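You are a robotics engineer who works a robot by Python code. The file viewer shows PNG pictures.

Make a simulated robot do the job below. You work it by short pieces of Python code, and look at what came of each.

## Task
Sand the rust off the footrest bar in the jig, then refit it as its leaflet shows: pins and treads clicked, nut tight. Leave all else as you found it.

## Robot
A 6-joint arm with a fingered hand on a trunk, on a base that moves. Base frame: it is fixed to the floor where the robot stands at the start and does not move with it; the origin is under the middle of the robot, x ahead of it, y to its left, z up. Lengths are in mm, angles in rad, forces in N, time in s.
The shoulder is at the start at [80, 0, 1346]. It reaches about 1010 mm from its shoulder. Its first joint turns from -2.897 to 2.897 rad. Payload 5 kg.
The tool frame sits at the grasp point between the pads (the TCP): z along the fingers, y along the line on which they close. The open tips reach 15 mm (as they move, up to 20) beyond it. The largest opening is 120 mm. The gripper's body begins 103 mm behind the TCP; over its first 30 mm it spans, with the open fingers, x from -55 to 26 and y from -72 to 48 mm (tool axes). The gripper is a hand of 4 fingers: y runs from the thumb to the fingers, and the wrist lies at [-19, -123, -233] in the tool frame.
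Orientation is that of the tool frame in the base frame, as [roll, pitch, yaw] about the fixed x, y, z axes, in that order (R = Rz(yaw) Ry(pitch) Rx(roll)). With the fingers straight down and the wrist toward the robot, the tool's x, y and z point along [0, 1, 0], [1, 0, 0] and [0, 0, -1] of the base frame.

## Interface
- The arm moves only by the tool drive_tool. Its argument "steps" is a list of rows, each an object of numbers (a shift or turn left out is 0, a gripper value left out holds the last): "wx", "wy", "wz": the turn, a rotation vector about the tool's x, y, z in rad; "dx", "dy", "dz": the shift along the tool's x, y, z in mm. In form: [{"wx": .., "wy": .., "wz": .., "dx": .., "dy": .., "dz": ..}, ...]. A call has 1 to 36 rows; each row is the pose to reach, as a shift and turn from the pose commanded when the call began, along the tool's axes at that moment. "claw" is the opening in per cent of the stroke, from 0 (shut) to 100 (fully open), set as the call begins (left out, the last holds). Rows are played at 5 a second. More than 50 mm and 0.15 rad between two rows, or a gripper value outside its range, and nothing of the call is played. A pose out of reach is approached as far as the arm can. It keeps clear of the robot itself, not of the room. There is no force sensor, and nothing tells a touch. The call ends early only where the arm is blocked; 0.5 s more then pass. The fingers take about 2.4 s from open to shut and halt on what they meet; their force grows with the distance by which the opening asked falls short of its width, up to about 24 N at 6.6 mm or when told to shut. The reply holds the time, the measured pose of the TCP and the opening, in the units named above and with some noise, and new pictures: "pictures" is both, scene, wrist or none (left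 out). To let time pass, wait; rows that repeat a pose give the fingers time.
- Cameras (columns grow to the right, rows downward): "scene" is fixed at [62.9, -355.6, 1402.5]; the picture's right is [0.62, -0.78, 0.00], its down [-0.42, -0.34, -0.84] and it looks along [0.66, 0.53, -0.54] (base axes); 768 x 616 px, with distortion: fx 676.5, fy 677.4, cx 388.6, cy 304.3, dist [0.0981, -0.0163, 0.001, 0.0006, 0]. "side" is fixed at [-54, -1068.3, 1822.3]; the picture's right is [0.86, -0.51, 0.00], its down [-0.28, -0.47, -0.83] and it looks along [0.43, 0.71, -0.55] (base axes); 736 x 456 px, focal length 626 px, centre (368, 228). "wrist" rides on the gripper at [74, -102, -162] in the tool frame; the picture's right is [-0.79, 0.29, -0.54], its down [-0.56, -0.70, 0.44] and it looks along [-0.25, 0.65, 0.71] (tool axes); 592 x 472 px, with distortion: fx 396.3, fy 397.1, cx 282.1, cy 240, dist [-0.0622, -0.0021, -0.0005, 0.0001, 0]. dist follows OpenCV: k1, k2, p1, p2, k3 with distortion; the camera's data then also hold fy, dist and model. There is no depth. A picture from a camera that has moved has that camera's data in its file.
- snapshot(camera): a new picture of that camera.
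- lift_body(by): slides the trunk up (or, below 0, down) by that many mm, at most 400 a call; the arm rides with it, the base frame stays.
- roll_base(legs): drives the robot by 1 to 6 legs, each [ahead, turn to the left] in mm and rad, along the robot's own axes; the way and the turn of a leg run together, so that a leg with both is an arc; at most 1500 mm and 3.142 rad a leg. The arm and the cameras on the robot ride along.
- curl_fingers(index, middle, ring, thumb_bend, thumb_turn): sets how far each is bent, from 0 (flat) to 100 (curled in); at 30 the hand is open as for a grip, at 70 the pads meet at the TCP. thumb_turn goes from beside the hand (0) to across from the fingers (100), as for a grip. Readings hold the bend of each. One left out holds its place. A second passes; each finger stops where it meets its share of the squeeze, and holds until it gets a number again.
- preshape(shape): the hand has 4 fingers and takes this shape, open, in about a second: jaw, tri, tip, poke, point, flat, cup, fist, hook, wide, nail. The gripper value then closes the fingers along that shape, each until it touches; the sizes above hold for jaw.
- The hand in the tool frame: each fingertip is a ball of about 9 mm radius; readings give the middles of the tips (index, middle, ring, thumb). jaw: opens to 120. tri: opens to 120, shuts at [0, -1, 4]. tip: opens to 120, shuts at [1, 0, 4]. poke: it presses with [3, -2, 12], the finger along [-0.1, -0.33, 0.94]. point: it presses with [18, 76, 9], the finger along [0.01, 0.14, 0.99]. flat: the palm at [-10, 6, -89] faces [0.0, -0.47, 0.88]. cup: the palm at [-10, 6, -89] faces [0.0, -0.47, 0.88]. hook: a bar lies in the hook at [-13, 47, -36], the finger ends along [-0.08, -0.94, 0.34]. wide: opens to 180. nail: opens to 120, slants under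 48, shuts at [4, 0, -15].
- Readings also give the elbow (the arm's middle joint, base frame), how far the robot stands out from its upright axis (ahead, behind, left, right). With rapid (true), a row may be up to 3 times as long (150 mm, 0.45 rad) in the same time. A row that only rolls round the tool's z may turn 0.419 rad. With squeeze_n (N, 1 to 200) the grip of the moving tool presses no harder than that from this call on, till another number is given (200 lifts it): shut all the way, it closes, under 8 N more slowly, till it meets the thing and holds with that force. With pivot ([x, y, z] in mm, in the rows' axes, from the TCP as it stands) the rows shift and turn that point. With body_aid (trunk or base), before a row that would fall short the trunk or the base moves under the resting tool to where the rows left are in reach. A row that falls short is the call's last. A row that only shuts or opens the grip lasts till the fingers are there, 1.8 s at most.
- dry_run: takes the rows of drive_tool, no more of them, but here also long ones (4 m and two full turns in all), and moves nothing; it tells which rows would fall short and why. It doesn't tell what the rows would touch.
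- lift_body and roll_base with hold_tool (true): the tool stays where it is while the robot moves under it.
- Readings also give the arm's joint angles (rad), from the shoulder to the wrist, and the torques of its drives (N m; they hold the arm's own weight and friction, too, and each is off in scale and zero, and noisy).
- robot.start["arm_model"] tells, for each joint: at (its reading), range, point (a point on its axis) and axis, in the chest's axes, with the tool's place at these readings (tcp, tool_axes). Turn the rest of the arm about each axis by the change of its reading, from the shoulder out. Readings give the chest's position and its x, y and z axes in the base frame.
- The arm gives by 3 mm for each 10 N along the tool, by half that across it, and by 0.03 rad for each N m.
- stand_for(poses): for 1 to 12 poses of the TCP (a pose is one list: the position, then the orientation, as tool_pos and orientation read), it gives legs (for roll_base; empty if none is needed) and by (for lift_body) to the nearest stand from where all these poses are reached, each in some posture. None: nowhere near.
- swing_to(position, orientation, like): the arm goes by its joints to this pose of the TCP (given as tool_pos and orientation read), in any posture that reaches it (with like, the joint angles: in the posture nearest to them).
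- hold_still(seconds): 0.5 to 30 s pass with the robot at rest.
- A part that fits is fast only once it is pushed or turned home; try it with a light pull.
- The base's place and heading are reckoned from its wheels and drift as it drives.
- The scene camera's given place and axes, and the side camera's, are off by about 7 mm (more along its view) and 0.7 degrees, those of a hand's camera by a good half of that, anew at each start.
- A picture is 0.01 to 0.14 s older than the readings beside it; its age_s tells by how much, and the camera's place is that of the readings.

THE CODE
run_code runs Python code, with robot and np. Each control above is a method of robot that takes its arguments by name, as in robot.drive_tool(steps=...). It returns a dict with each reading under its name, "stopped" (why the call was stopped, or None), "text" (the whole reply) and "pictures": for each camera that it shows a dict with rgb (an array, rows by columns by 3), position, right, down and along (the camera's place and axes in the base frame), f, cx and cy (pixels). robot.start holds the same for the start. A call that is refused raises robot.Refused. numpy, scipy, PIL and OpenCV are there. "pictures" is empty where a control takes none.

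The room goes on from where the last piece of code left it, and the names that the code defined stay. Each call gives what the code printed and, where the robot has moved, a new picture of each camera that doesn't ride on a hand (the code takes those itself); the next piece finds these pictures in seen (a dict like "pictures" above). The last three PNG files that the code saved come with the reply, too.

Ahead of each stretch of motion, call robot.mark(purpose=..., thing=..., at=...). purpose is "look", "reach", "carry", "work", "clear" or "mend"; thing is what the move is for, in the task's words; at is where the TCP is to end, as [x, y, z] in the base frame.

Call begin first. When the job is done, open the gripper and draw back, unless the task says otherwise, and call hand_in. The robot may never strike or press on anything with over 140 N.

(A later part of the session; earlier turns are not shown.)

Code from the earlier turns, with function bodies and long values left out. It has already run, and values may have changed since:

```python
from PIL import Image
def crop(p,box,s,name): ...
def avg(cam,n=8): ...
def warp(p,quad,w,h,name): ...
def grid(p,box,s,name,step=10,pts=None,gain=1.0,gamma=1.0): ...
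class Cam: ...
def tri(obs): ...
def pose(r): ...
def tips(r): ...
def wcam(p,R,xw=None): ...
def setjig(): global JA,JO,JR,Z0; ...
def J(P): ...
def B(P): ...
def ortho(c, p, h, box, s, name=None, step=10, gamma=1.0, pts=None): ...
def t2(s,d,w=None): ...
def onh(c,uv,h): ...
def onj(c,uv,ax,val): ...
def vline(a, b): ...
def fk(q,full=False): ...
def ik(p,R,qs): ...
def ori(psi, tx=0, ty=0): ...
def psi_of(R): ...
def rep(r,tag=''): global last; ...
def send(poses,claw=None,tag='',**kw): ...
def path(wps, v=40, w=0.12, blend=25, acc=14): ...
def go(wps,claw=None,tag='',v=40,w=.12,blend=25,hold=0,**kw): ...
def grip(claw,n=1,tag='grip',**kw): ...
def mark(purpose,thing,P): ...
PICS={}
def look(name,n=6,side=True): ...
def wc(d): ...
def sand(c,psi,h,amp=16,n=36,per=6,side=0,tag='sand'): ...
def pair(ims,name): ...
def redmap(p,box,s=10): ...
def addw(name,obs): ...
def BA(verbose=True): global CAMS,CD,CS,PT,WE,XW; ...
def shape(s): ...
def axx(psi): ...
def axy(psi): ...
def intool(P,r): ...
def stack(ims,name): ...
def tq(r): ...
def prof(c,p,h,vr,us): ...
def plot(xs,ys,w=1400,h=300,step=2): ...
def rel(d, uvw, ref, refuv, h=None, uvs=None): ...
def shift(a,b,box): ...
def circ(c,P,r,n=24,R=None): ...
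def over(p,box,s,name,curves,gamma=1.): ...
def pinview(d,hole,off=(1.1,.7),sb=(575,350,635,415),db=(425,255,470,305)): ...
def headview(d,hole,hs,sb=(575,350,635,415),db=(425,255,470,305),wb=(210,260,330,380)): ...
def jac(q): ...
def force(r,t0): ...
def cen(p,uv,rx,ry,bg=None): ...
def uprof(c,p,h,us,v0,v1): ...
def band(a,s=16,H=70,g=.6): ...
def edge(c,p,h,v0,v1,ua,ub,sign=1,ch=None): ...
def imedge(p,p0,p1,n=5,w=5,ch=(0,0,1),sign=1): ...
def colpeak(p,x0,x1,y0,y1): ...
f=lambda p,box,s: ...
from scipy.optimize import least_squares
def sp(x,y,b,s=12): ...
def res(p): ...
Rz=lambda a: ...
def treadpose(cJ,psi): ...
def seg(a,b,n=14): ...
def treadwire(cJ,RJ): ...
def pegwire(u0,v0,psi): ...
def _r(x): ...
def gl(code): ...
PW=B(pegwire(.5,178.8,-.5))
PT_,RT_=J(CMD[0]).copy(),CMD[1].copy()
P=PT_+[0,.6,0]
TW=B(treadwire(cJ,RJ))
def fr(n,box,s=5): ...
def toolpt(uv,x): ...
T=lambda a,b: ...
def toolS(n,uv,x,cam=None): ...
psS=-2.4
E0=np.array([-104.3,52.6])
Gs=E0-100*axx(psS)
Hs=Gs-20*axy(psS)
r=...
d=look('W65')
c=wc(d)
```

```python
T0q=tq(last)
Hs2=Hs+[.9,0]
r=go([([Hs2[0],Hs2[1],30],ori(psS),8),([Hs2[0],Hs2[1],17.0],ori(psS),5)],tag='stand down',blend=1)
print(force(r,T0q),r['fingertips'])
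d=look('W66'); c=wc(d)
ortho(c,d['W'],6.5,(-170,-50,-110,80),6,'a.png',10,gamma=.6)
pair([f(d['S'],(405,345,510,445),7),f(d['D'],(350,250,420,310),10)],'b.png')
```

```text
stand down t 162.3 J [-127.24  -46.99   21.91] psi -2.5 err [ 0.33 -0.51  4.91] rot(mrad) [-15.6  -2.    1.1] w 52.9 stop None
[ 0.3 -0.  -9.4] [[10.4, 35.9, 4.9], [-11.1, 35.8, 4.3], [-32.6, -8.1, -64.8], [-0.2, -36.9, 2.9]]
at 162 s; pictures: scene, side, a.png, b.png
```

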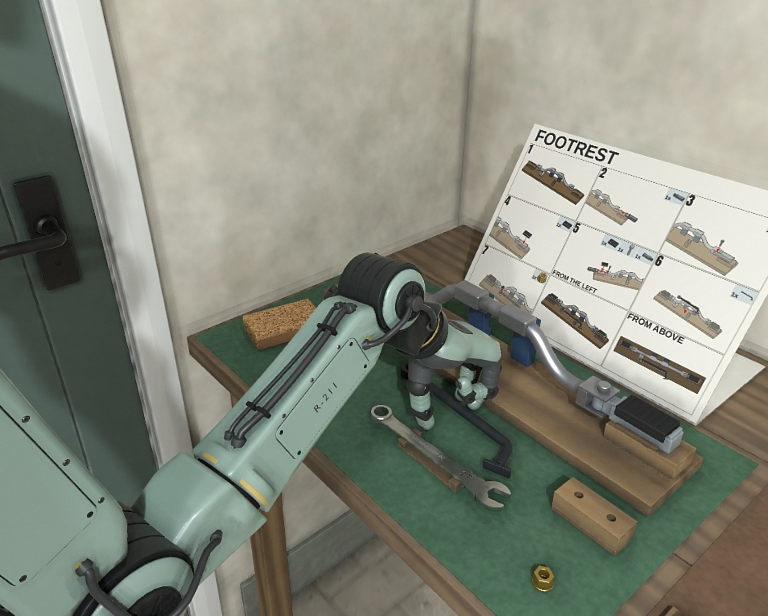

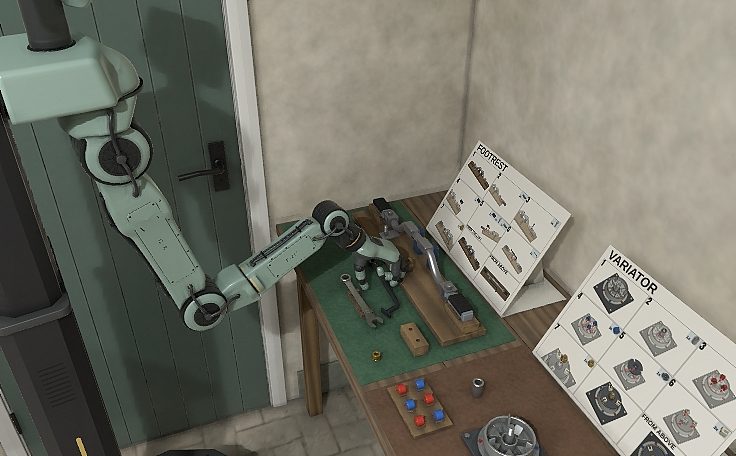

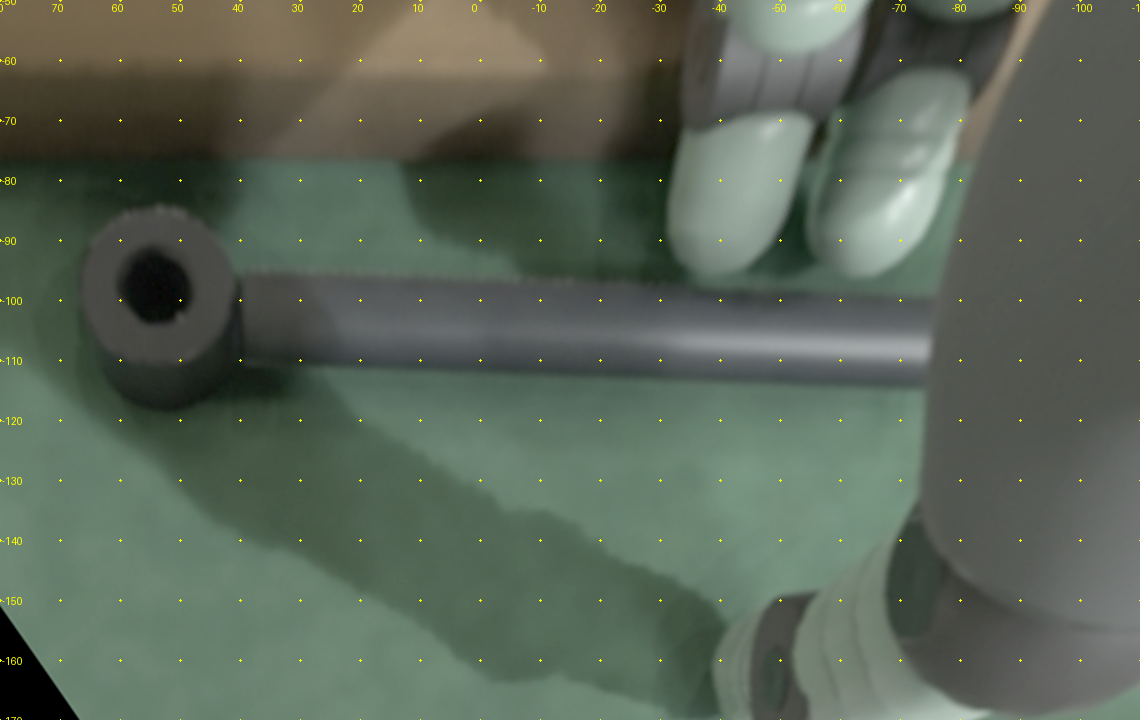

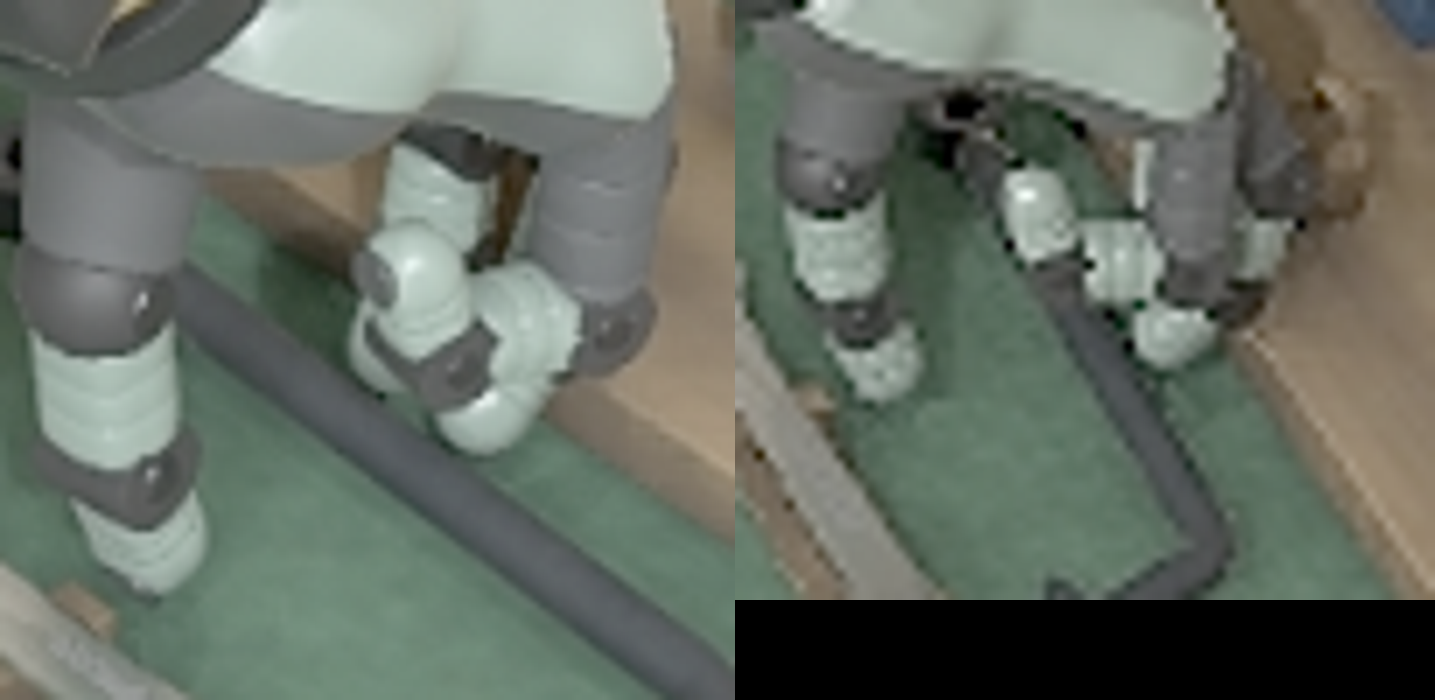

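```python
Hs3=Hs2+[-5.5,0]
r=send([(B(np.array([Hs2[0]-2.5,Hs2[1],19.])),ori(psS)),(B(np.array([Hs3[0]+.5,Hs3[1],18.])),ori(psS)),(B(np.array([Hs3[0],Hs3[1],17.])),ori(psS))],None,'stand down2')
print(force(r,T0q),r['fingertips'])
d=look('W67'); c=wc(d)
ortho(c,d['W'],6.5,(-170,-50,-110,80),6,'a.png',10,gamma=.6)
pair([f(d['S'],(405,345,510,445),7),f(d['D'],(350,250,420,310),10)],'b.png')
```

```text
stand down2 t 163.4 J [-132.06  -47.3    20.61] psi -2.5 err [ 1.01 -0.82  3.61] rot(mrad) [-13.6  -2.    1.1] w 54.0 stop None
[-3.  -0.2 -6.3] [[10.6, 36.5, 4.6], [-11.1, 37.3, 6.3], [-32.6, -8.1, -64.8], [-0.2, -36.9, 2.9]]
at 163 s; pictures: scene, side, a.png, b.png
```

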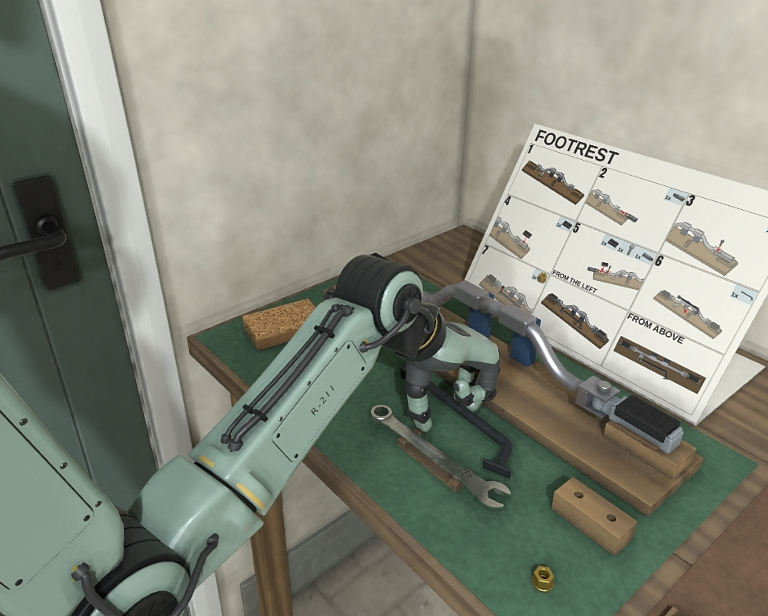

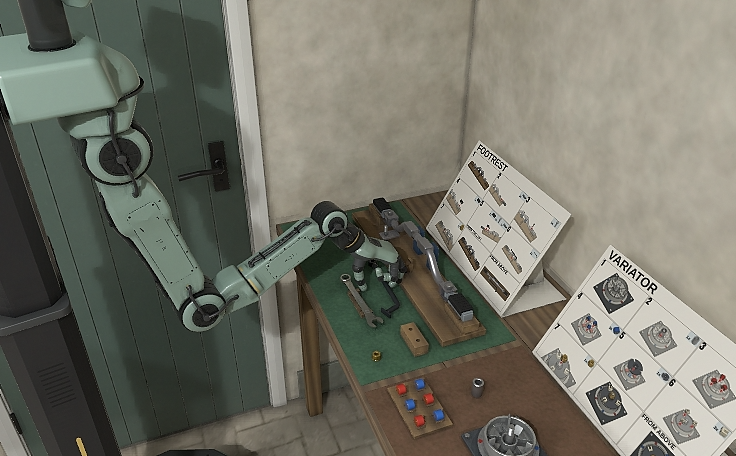

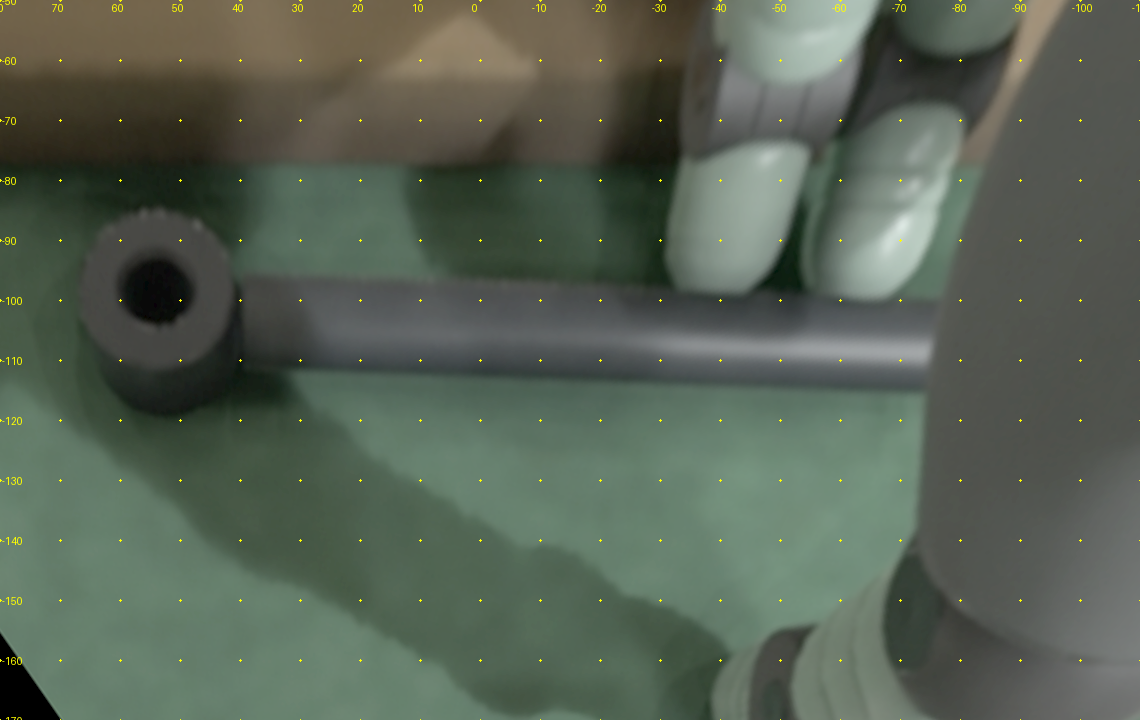

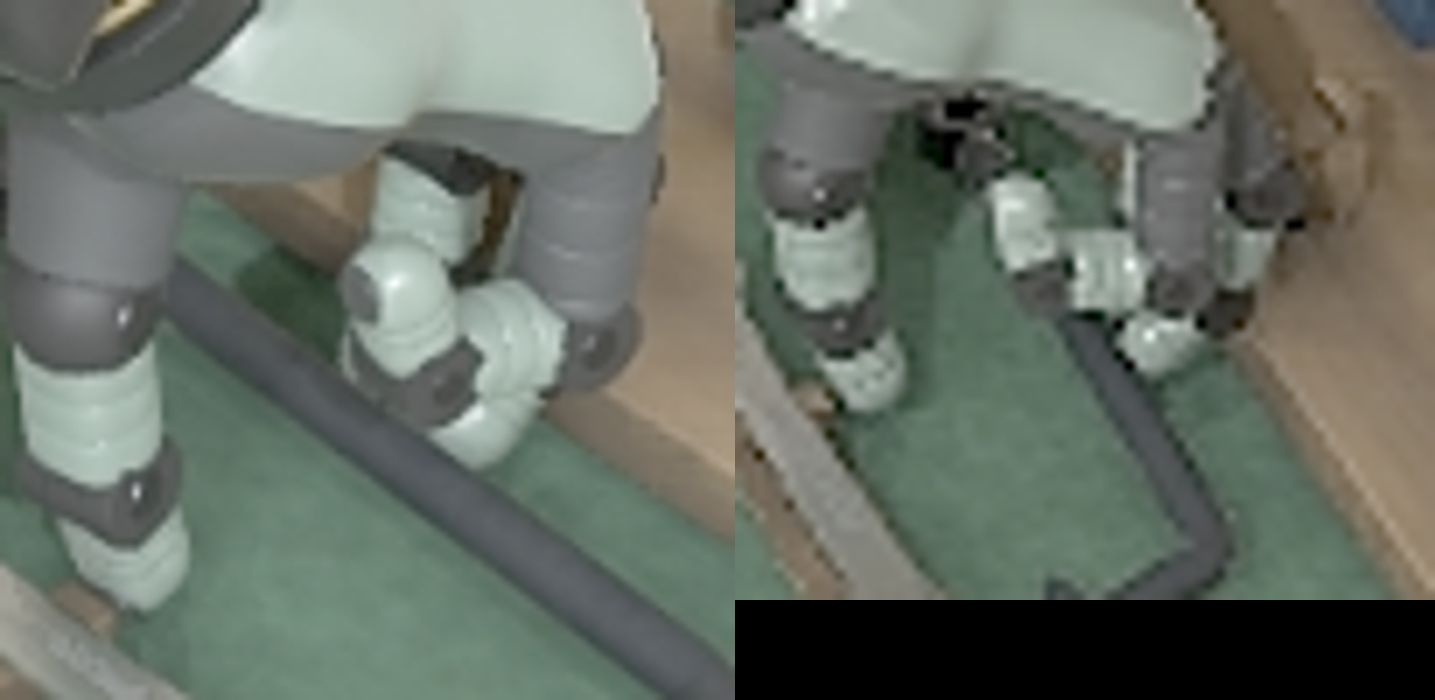

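```python
r=send([(B(np.array([Hs3[0],Hs3[1],20.2])),ori(psS))]*3,21,'stand draw',squeeze_n=15)
print(force(r,T0q),r['fingertips'])
d=look('W68'); c=wc(d)
ortho(c,d['W'],6.5,(-170,-50,-110,80),6,'a.png',10,gamma=.6)
pair([f(d['S'],(405,345,510,445),7),f(d['D'],(350,250,420,310),10)],'b.png')
```

```text
stand draw t 164.5 J [-132.65  -46.79   20.01] psi -2.4 err [ 0.42 -0.31 -0.19] rot(mrad) [ 0.6 -1.   0.1] w 40.4 stop None
[-2.7 -0.5  0.2] [[10.0, 28.9, 4.5], [-12.5, 27.9, 3.3], [-32.5, -7.4, -68.4], [1.0, -17.1, 0.4]]
at 166 s; pictures: scene, side, a.png, b.png
```

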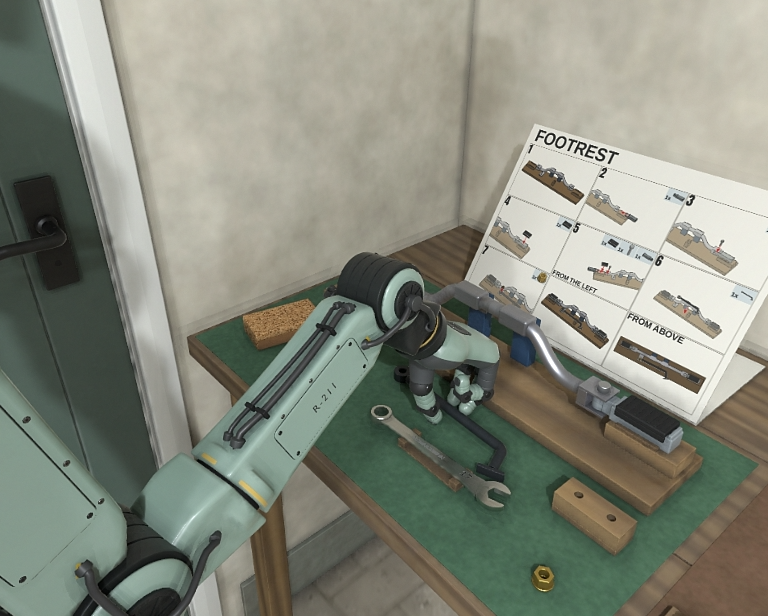

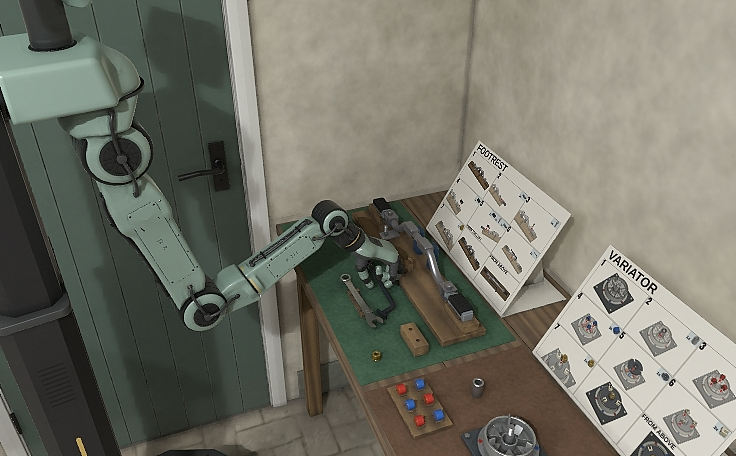

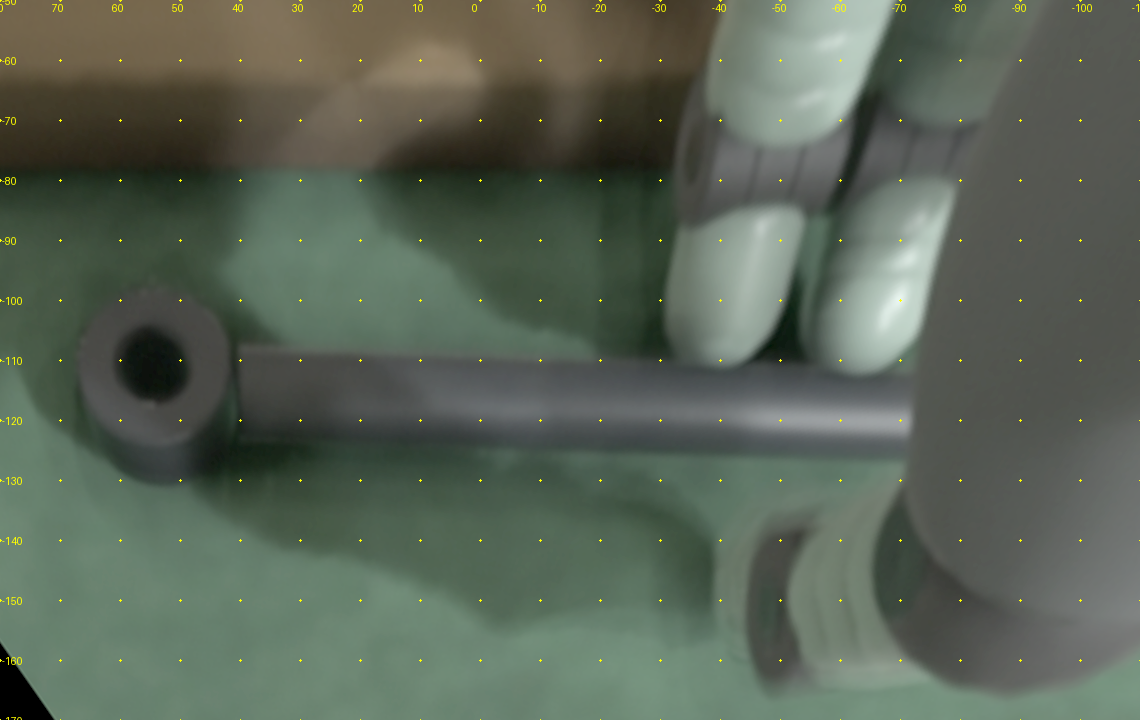

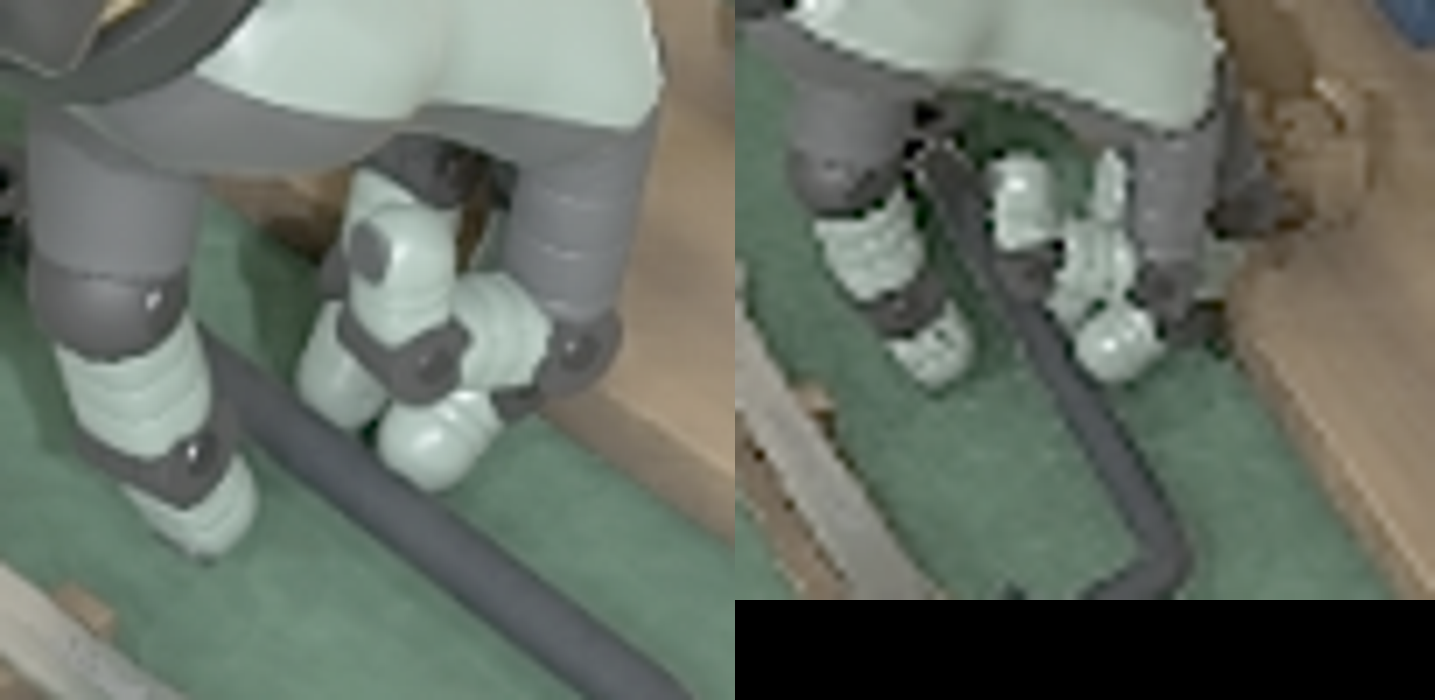

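```python
sn=robot.snapshot(camera='wrist'); print({k:v for k,v in sn.items() if k in('fingertips','gripper_width','tool_pos','time','bend')}, list(sn.keys()))
d=look('W69'); c=wc(d)
ortho(c,d['W'],6.5,(-170,-50,-110,80),6,'a.png',10,gamma=.6)
pair([f(d['S'],(405,345,520,500),5),f(d['D'],(350,250,420,330),10)],'b.png')
```

```text
{} ['stopped', 'text', 'taken', 'pictures']
at 166 s; pictures: a.png, b.png
```

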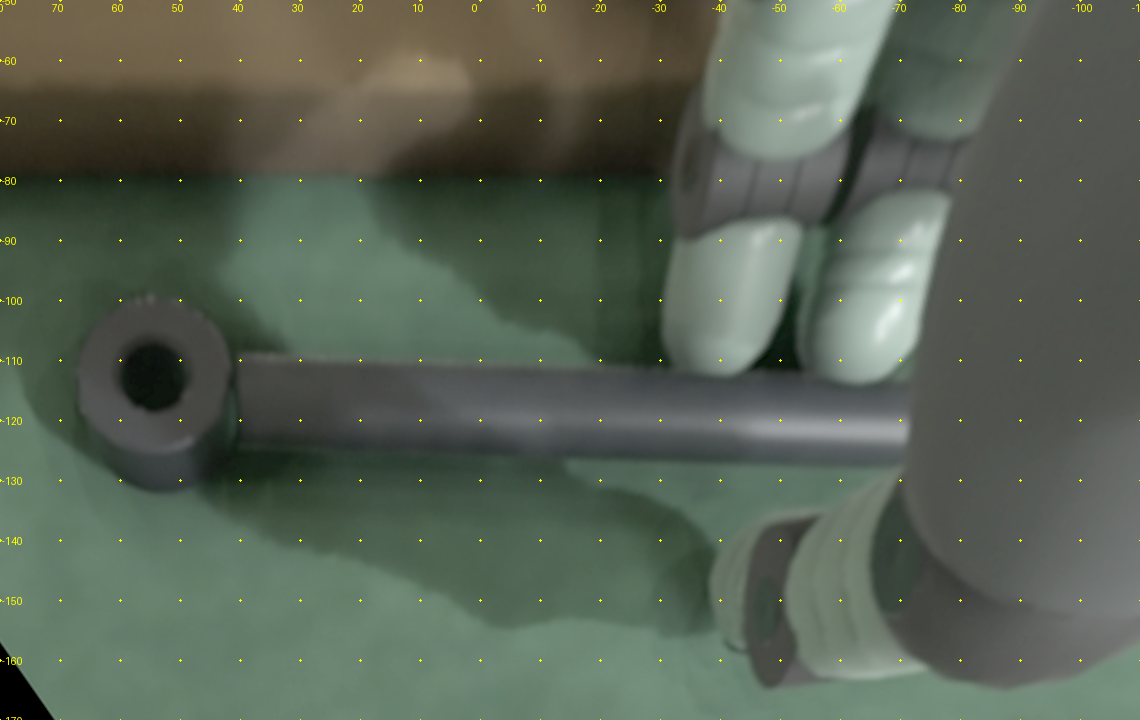

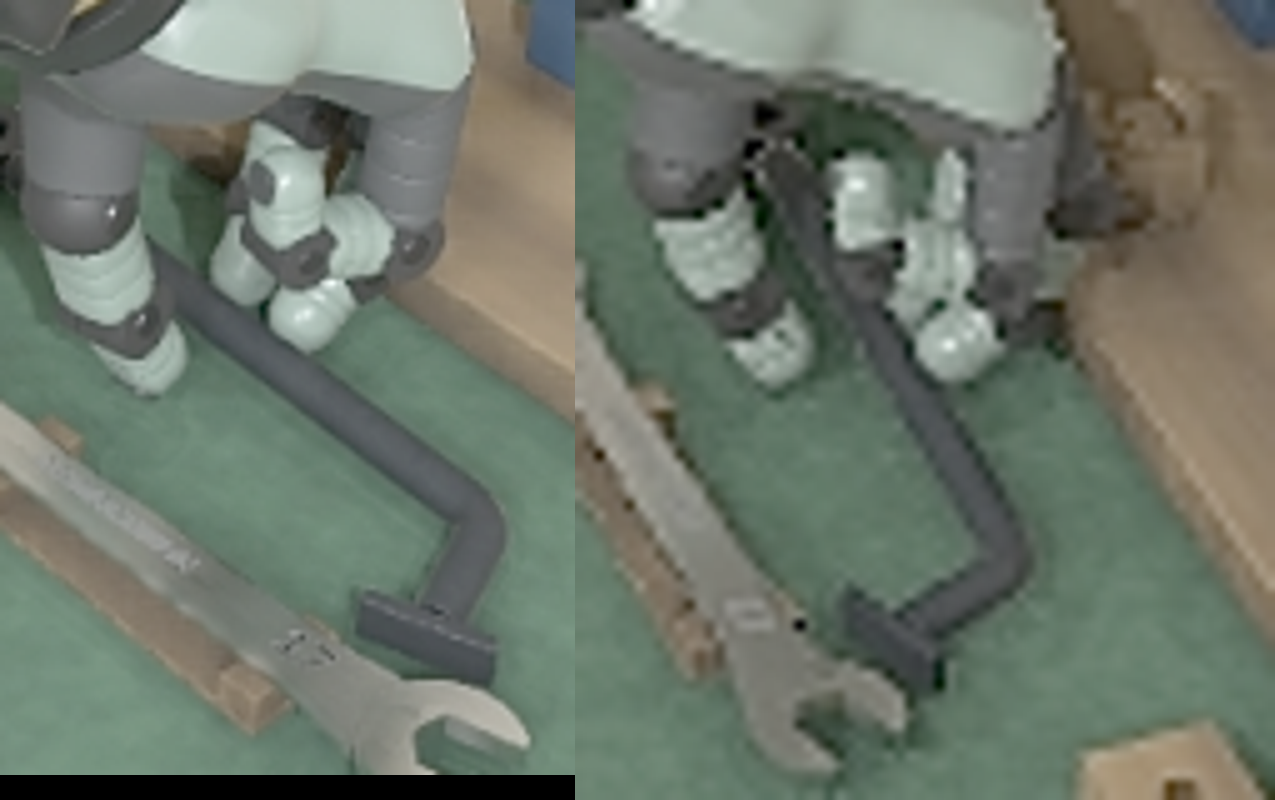

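```python
Hs4=np.array([-124.2,-46.4])
r=send([(B(np.array([Hs4[0]-3,Hs4[1],20.])),ori(psS)),(B(np.array([Hs4[0],Hs4[1],18.5])),ori(psS)),(B(np.array([Hs4[0],Hs4[1],16.8])),ori(psS))],None,'stand centre')
print(force(r,T0q),r['fingertips'])
d=look('W70'); c=wc(d)
ortho(c,d['W'],6.5,(-170,-50,-110,80),6,'a.png',10,gamma=.6)
pair([f(d['S'],(405,345,510,445),7),f(d['D'],(350,250,420,310),10)],'b.png')
```

```text
stand centre t 167.0 J [-124.82  -46.88   16.91] psi -2.4 err [-0.62 -0.48  0.11] rot(mrad) [-1.6  1.   0.1] w 26.3 stop None
[-1.5 -0.1 -1.2] [[10.4, 22.1, 4.2], [-12.1, 22.3, 4.2], [-32.9, -7.7, -65.9], [0.1, -20.5, 2.8]]
at 167 s; pictures: scene, side, a.png, b.png
```

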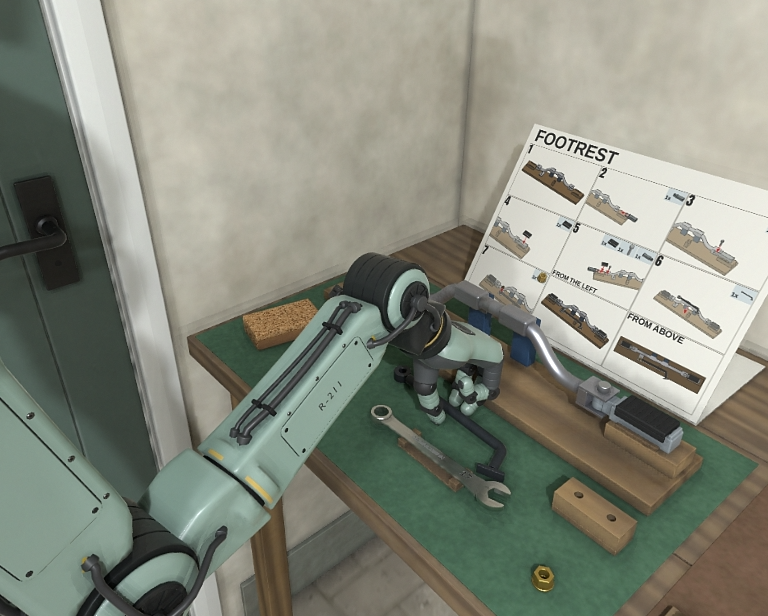

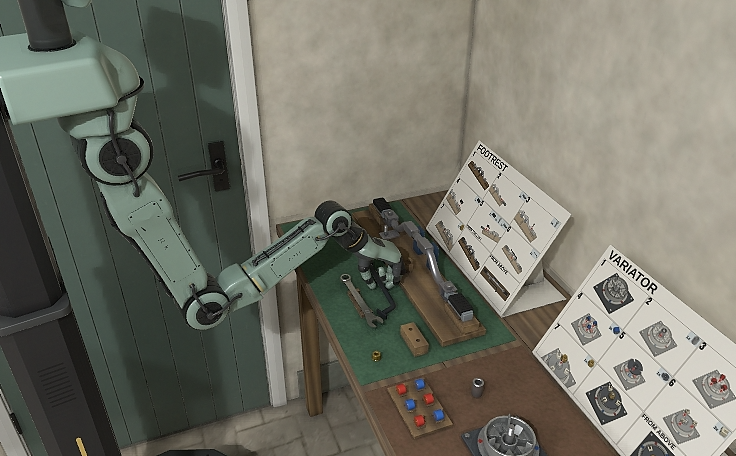

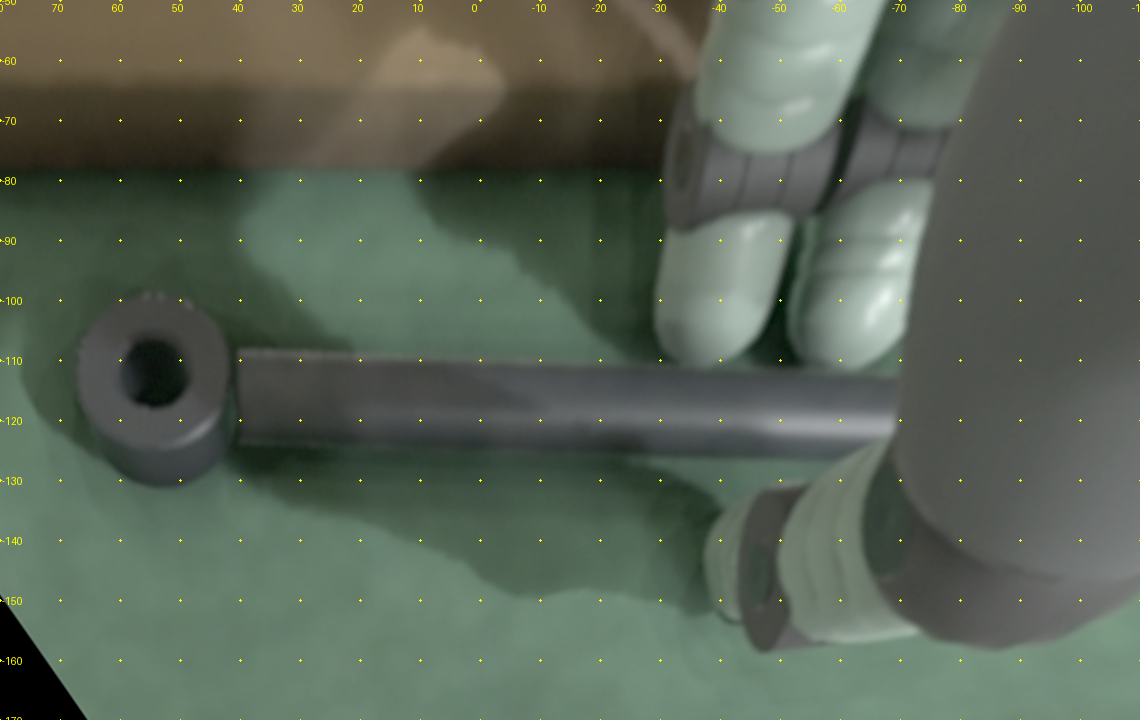

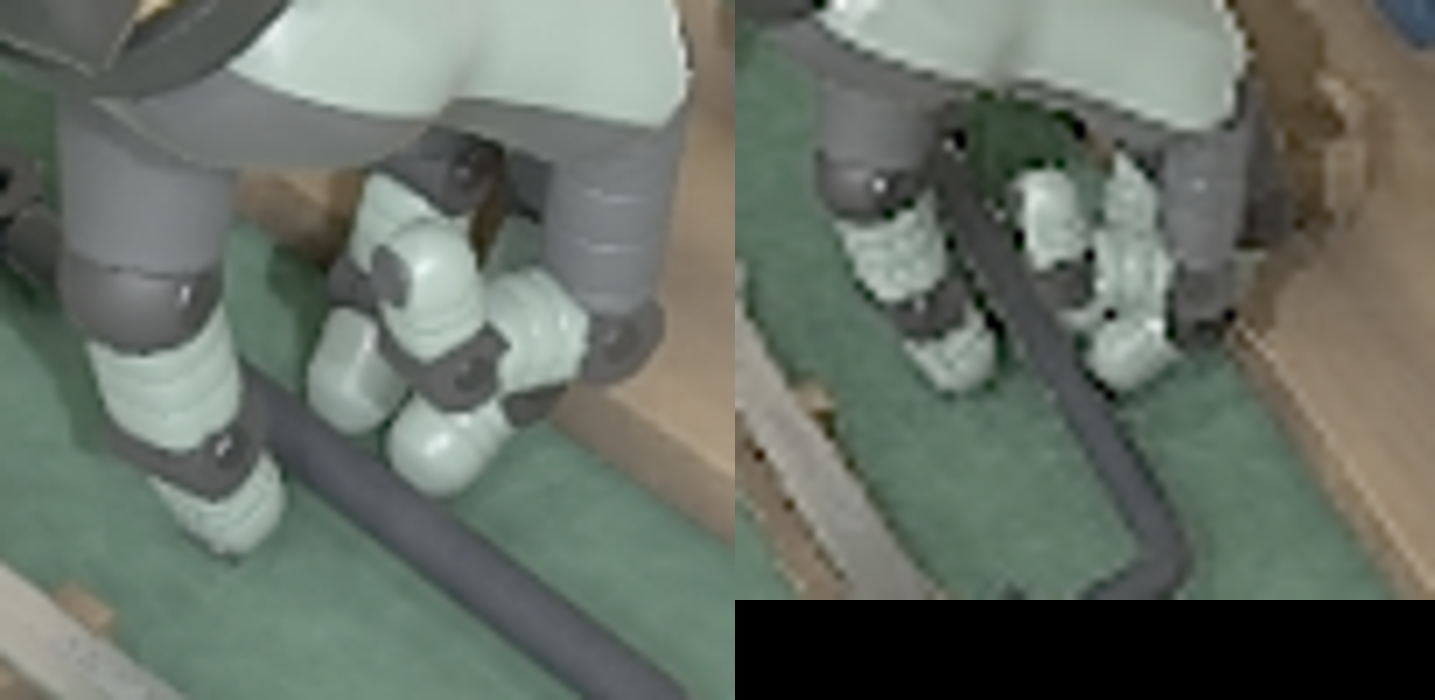

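```python
Hs5=Hs4+[3.5,0]
r=send([(B(np.array([Hs4[0]+1,Hs4[1],16.5])),ori(psS)),(B(np.array([Hs4[0]+2.5,Hs4[1],16.2])),ori(psS))]+[(B(np.array([Hs5[0],Hs5[1],16.0])),ori(psS))]*3,0,'stand grip',squeeze_n=12)
print(force(r,T0q),r['fingertips'])
d=look('W71'); c=wc(d)
ortho(c,d['W'],6.5,(-170,-50,-110,80),6,'a.png',10,gamma=.6)
pair([f(d['S'],(405,345,510,445),7),f(d['D'],(350,250,420,310),10)],'b.png')
```

```text
stand grip t 168.5 J [-123.61  -46.27   18.41] psi -2.5 err [-2.91  0.13  2.41] rot(mrad) [8.6 1.  1.1] w 11.8 stop None
[ 4.  -0.7 -5.5] [[10.4, 17.4, 3.5], [-11.7, 18.9, 3.6], [-32.8, -7.9, -65.2], [-0.5, -13.0, 4.5]]
at 169 s; pictures: scene, side, a.png, b.png
```

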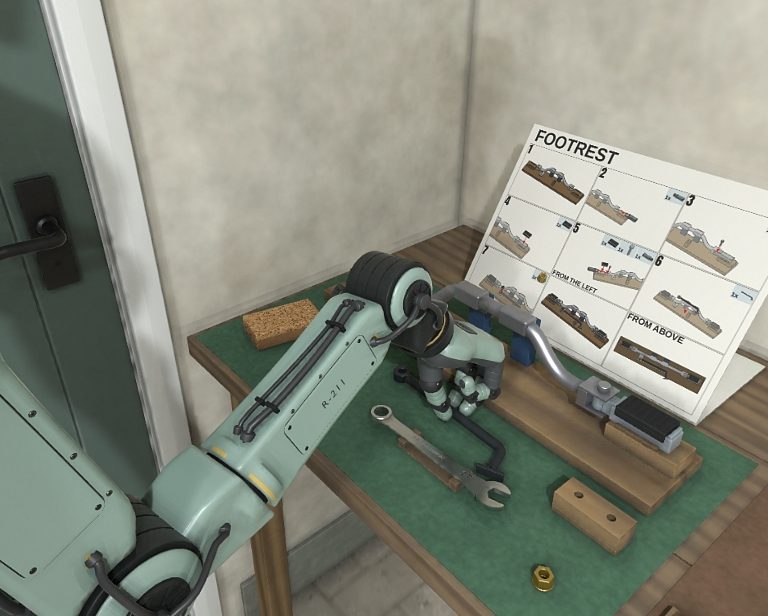

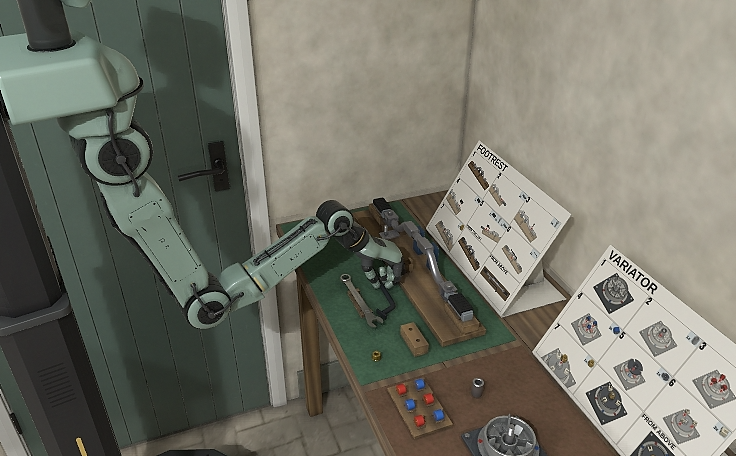

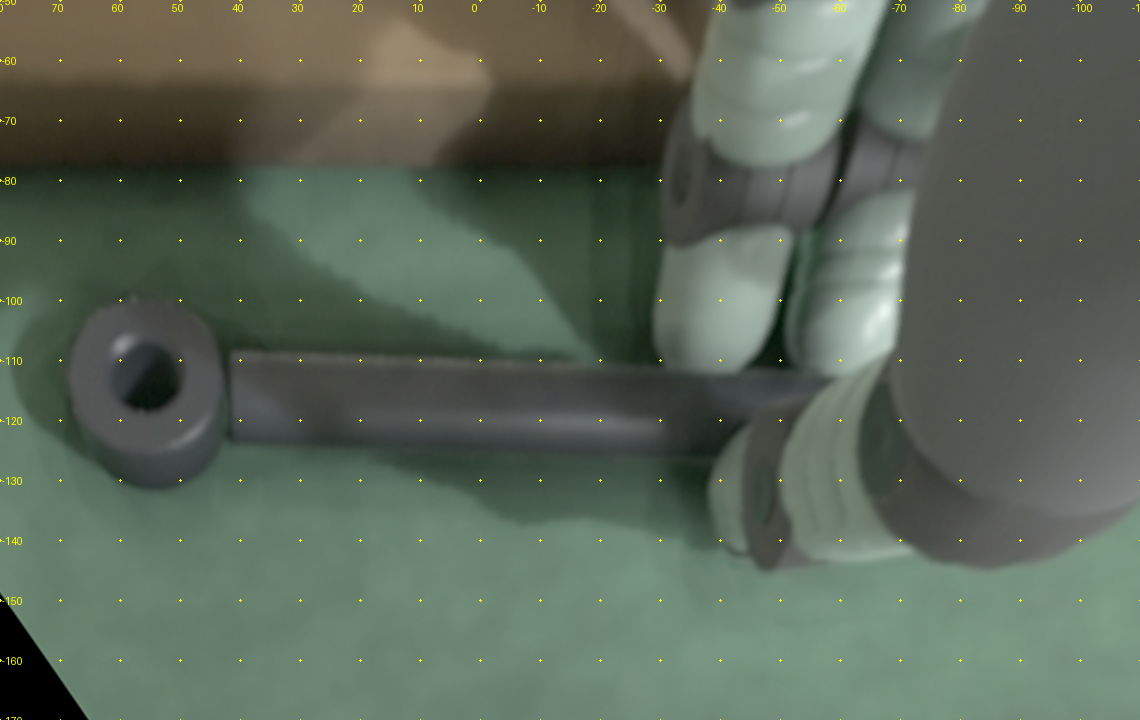

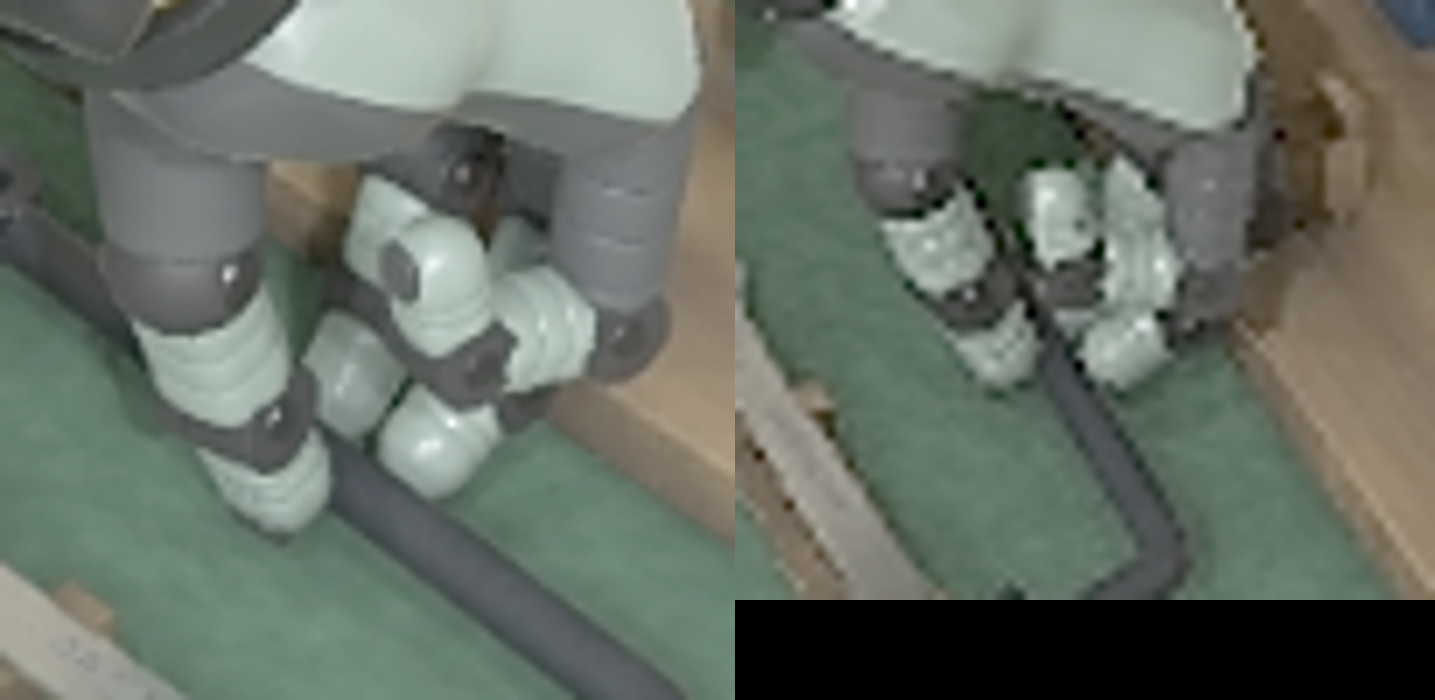

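```python
mark('carry','side stand',[-82,23,63])
Hs6=Hs5+[-2,0]
r=send([(B(np.array([Hs6[0],Hs6[1],h])),ori(psS)) for h in (17.2,17.6,18,21,25,30)],None,'stand lift')
print(force(r,T0q),r['fingertips'])
d=look('W72'); c=wc(d)
ortho(c,d['W'],19.,(-170,-50,-110,80),6,'a.png',10,gamma=.6)
pair([f(d['S'],(385,340,520,490),5),f(d['D'],(350,245,420,320),10)],'b.png')
```

```text
stand lift t 170.3 J [-123.23  -47.93   31.31] psi -2.5 err [-0.53 -1.53  1.31] rot(mrad) [-0.6 -1.   2.1] w 8.4 stop None
[-0.  -0.7  0.6] [[11.1, 14.8, 5.2], [-12.0, 15.8, 3.5], [-32.9, -7.8, -70.5], [0.8, -5.1, 2.1]]
at 170 s; pictures: scene, side, a.png, b.png
```

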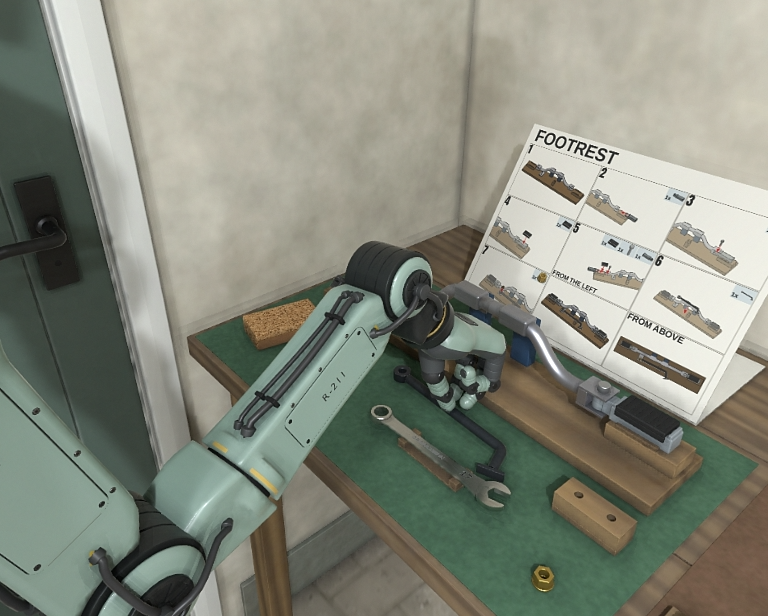

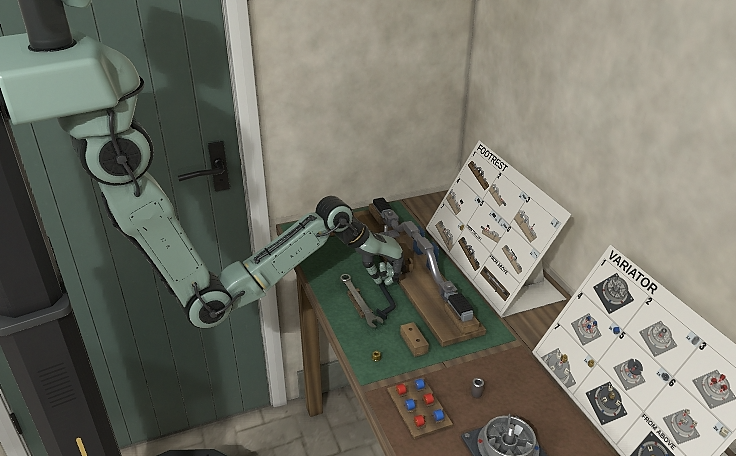

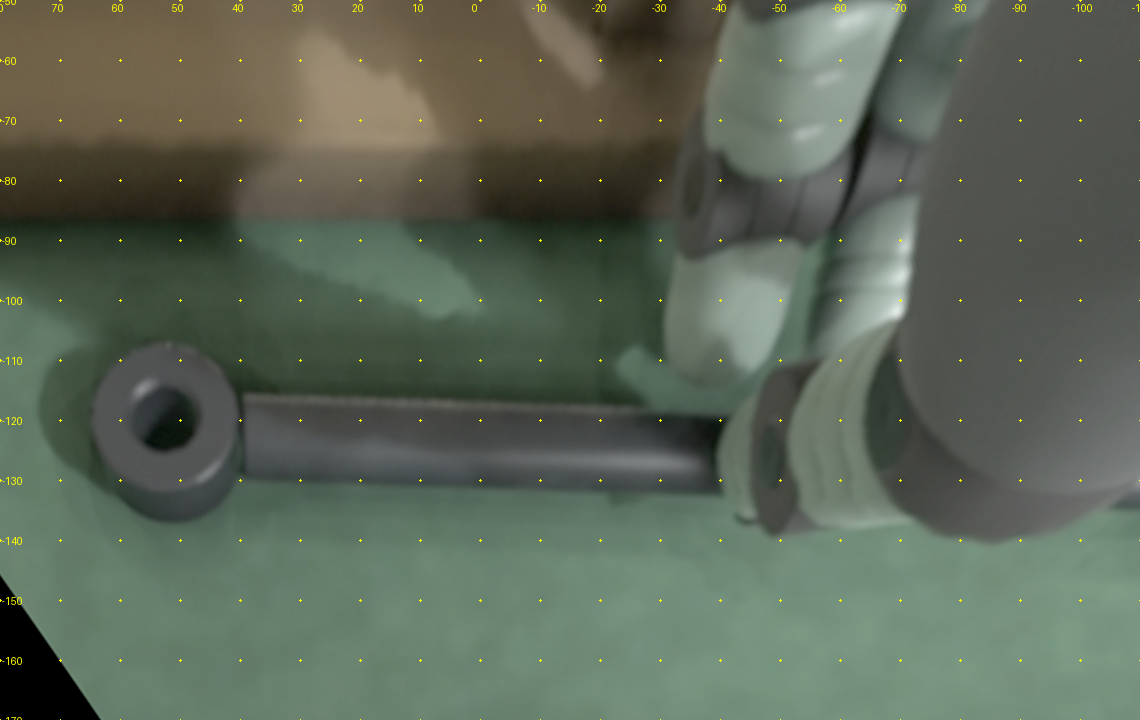

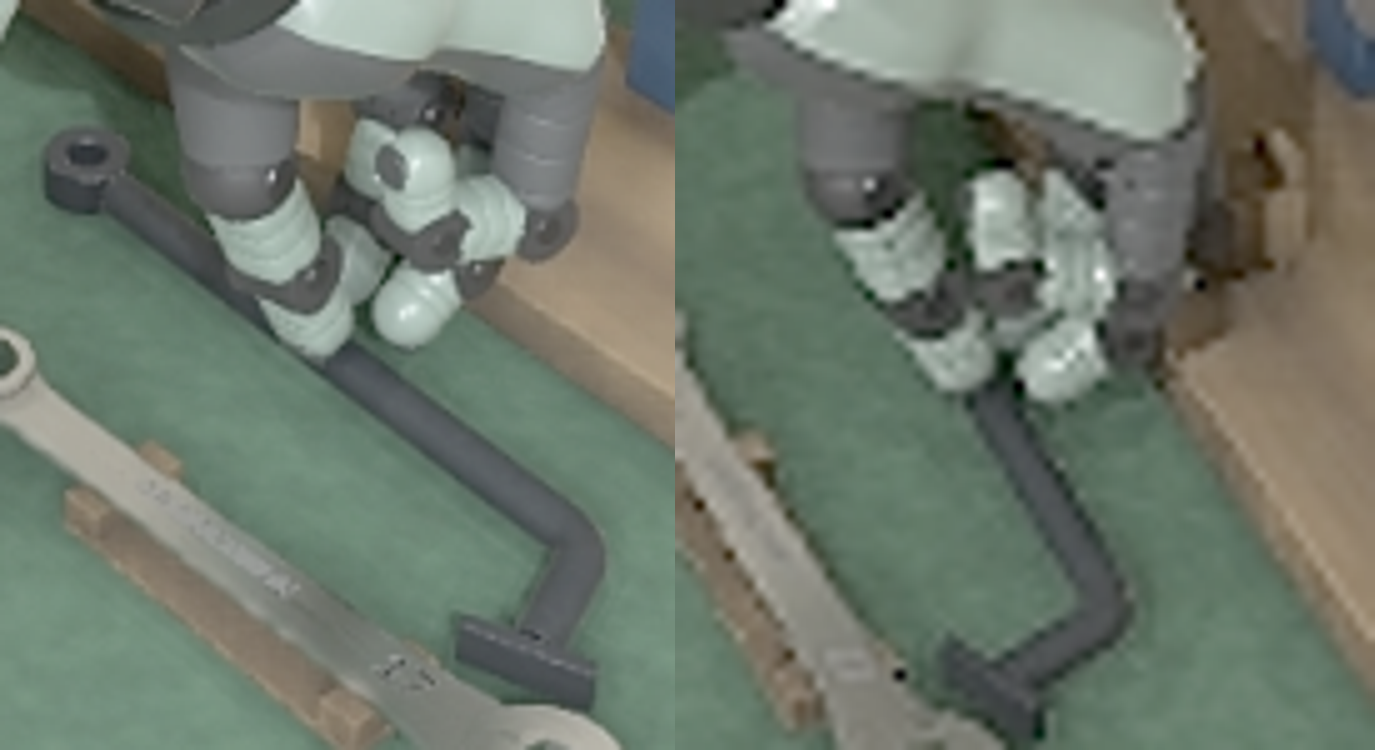

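```python
mark('mend','side stand',[-123,-55,40])
r=go([([-125,-54,78],ori(psS),24)],tag='up for nail')
r=shape('nail'); print(r['fingertips'])
r=go([([-125,-54,77],ori(psS),.25),([-124.5,-54.5,60],ori(psS),5),([-124,-55,38],ori(psS),8)],claw=19,squeeze_n=6,tag='nail hover',blend=1)
print(r['fingertips'],r['bend'])
d=look('W73'); c=wc(d)
ortho(c,d['W'],6.5,(-170,-50,-110,80),6,'a.png',10,gamma=.6)
pair([f(d['S'],(405,335,510,445),7),f(d['D'],(350,240,420,310),10)],'b.png')
grid(d['W'],(200,200,380,400),6,'c.png',20,gamma=.6)
```

```text
up for nail t 171.7 J [-124.46  -55.65   76.71] psi -2.5 err [ 0.54 -1.65 -1.29] rot(mrad) [-0.6 -1.   2.1] w 0.1 stop None
shape nail t 172.6 J [-124.39  -55.43   76.61] psi -2.5 err [ 0.61 -1.43 -1.39] rot(mrad) [-0.6 -1.   2.1] w 111.4 stop None
 tips [[3.3, 64.4, 5.6], [-12.0, -5.4, -54.1], [-33.1, -8.9, -65.7], [0.4, -66.3, 3.3]] bend [32.0, 92.0, 95.0, 33.0, 97.0]
[[3.3, 64.4, 5.6], [-12.0, -5.4, -54.1], [-33.1, -8.9, -65.7], [0.4, -66.3, 3.3]]
nail hover t 177.0 J [-124.77  -55.6    38.61] psi -2.5 err [-0.77 -0.6   0.61] rot(mrad) [ 0.6 -1.   2.1] w 23.0 stop None
[[3.7, 21.5, -15.7], [-12.3, -4.2, -56.1], [-32.5, -8.6, -65.4], [3.3, -22.6, -15.8]] [72.0, 93.0, 95.0, 48.0, 100.0]
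at 177 s; pictures: scene, side, a.png, b.png, c.png
```

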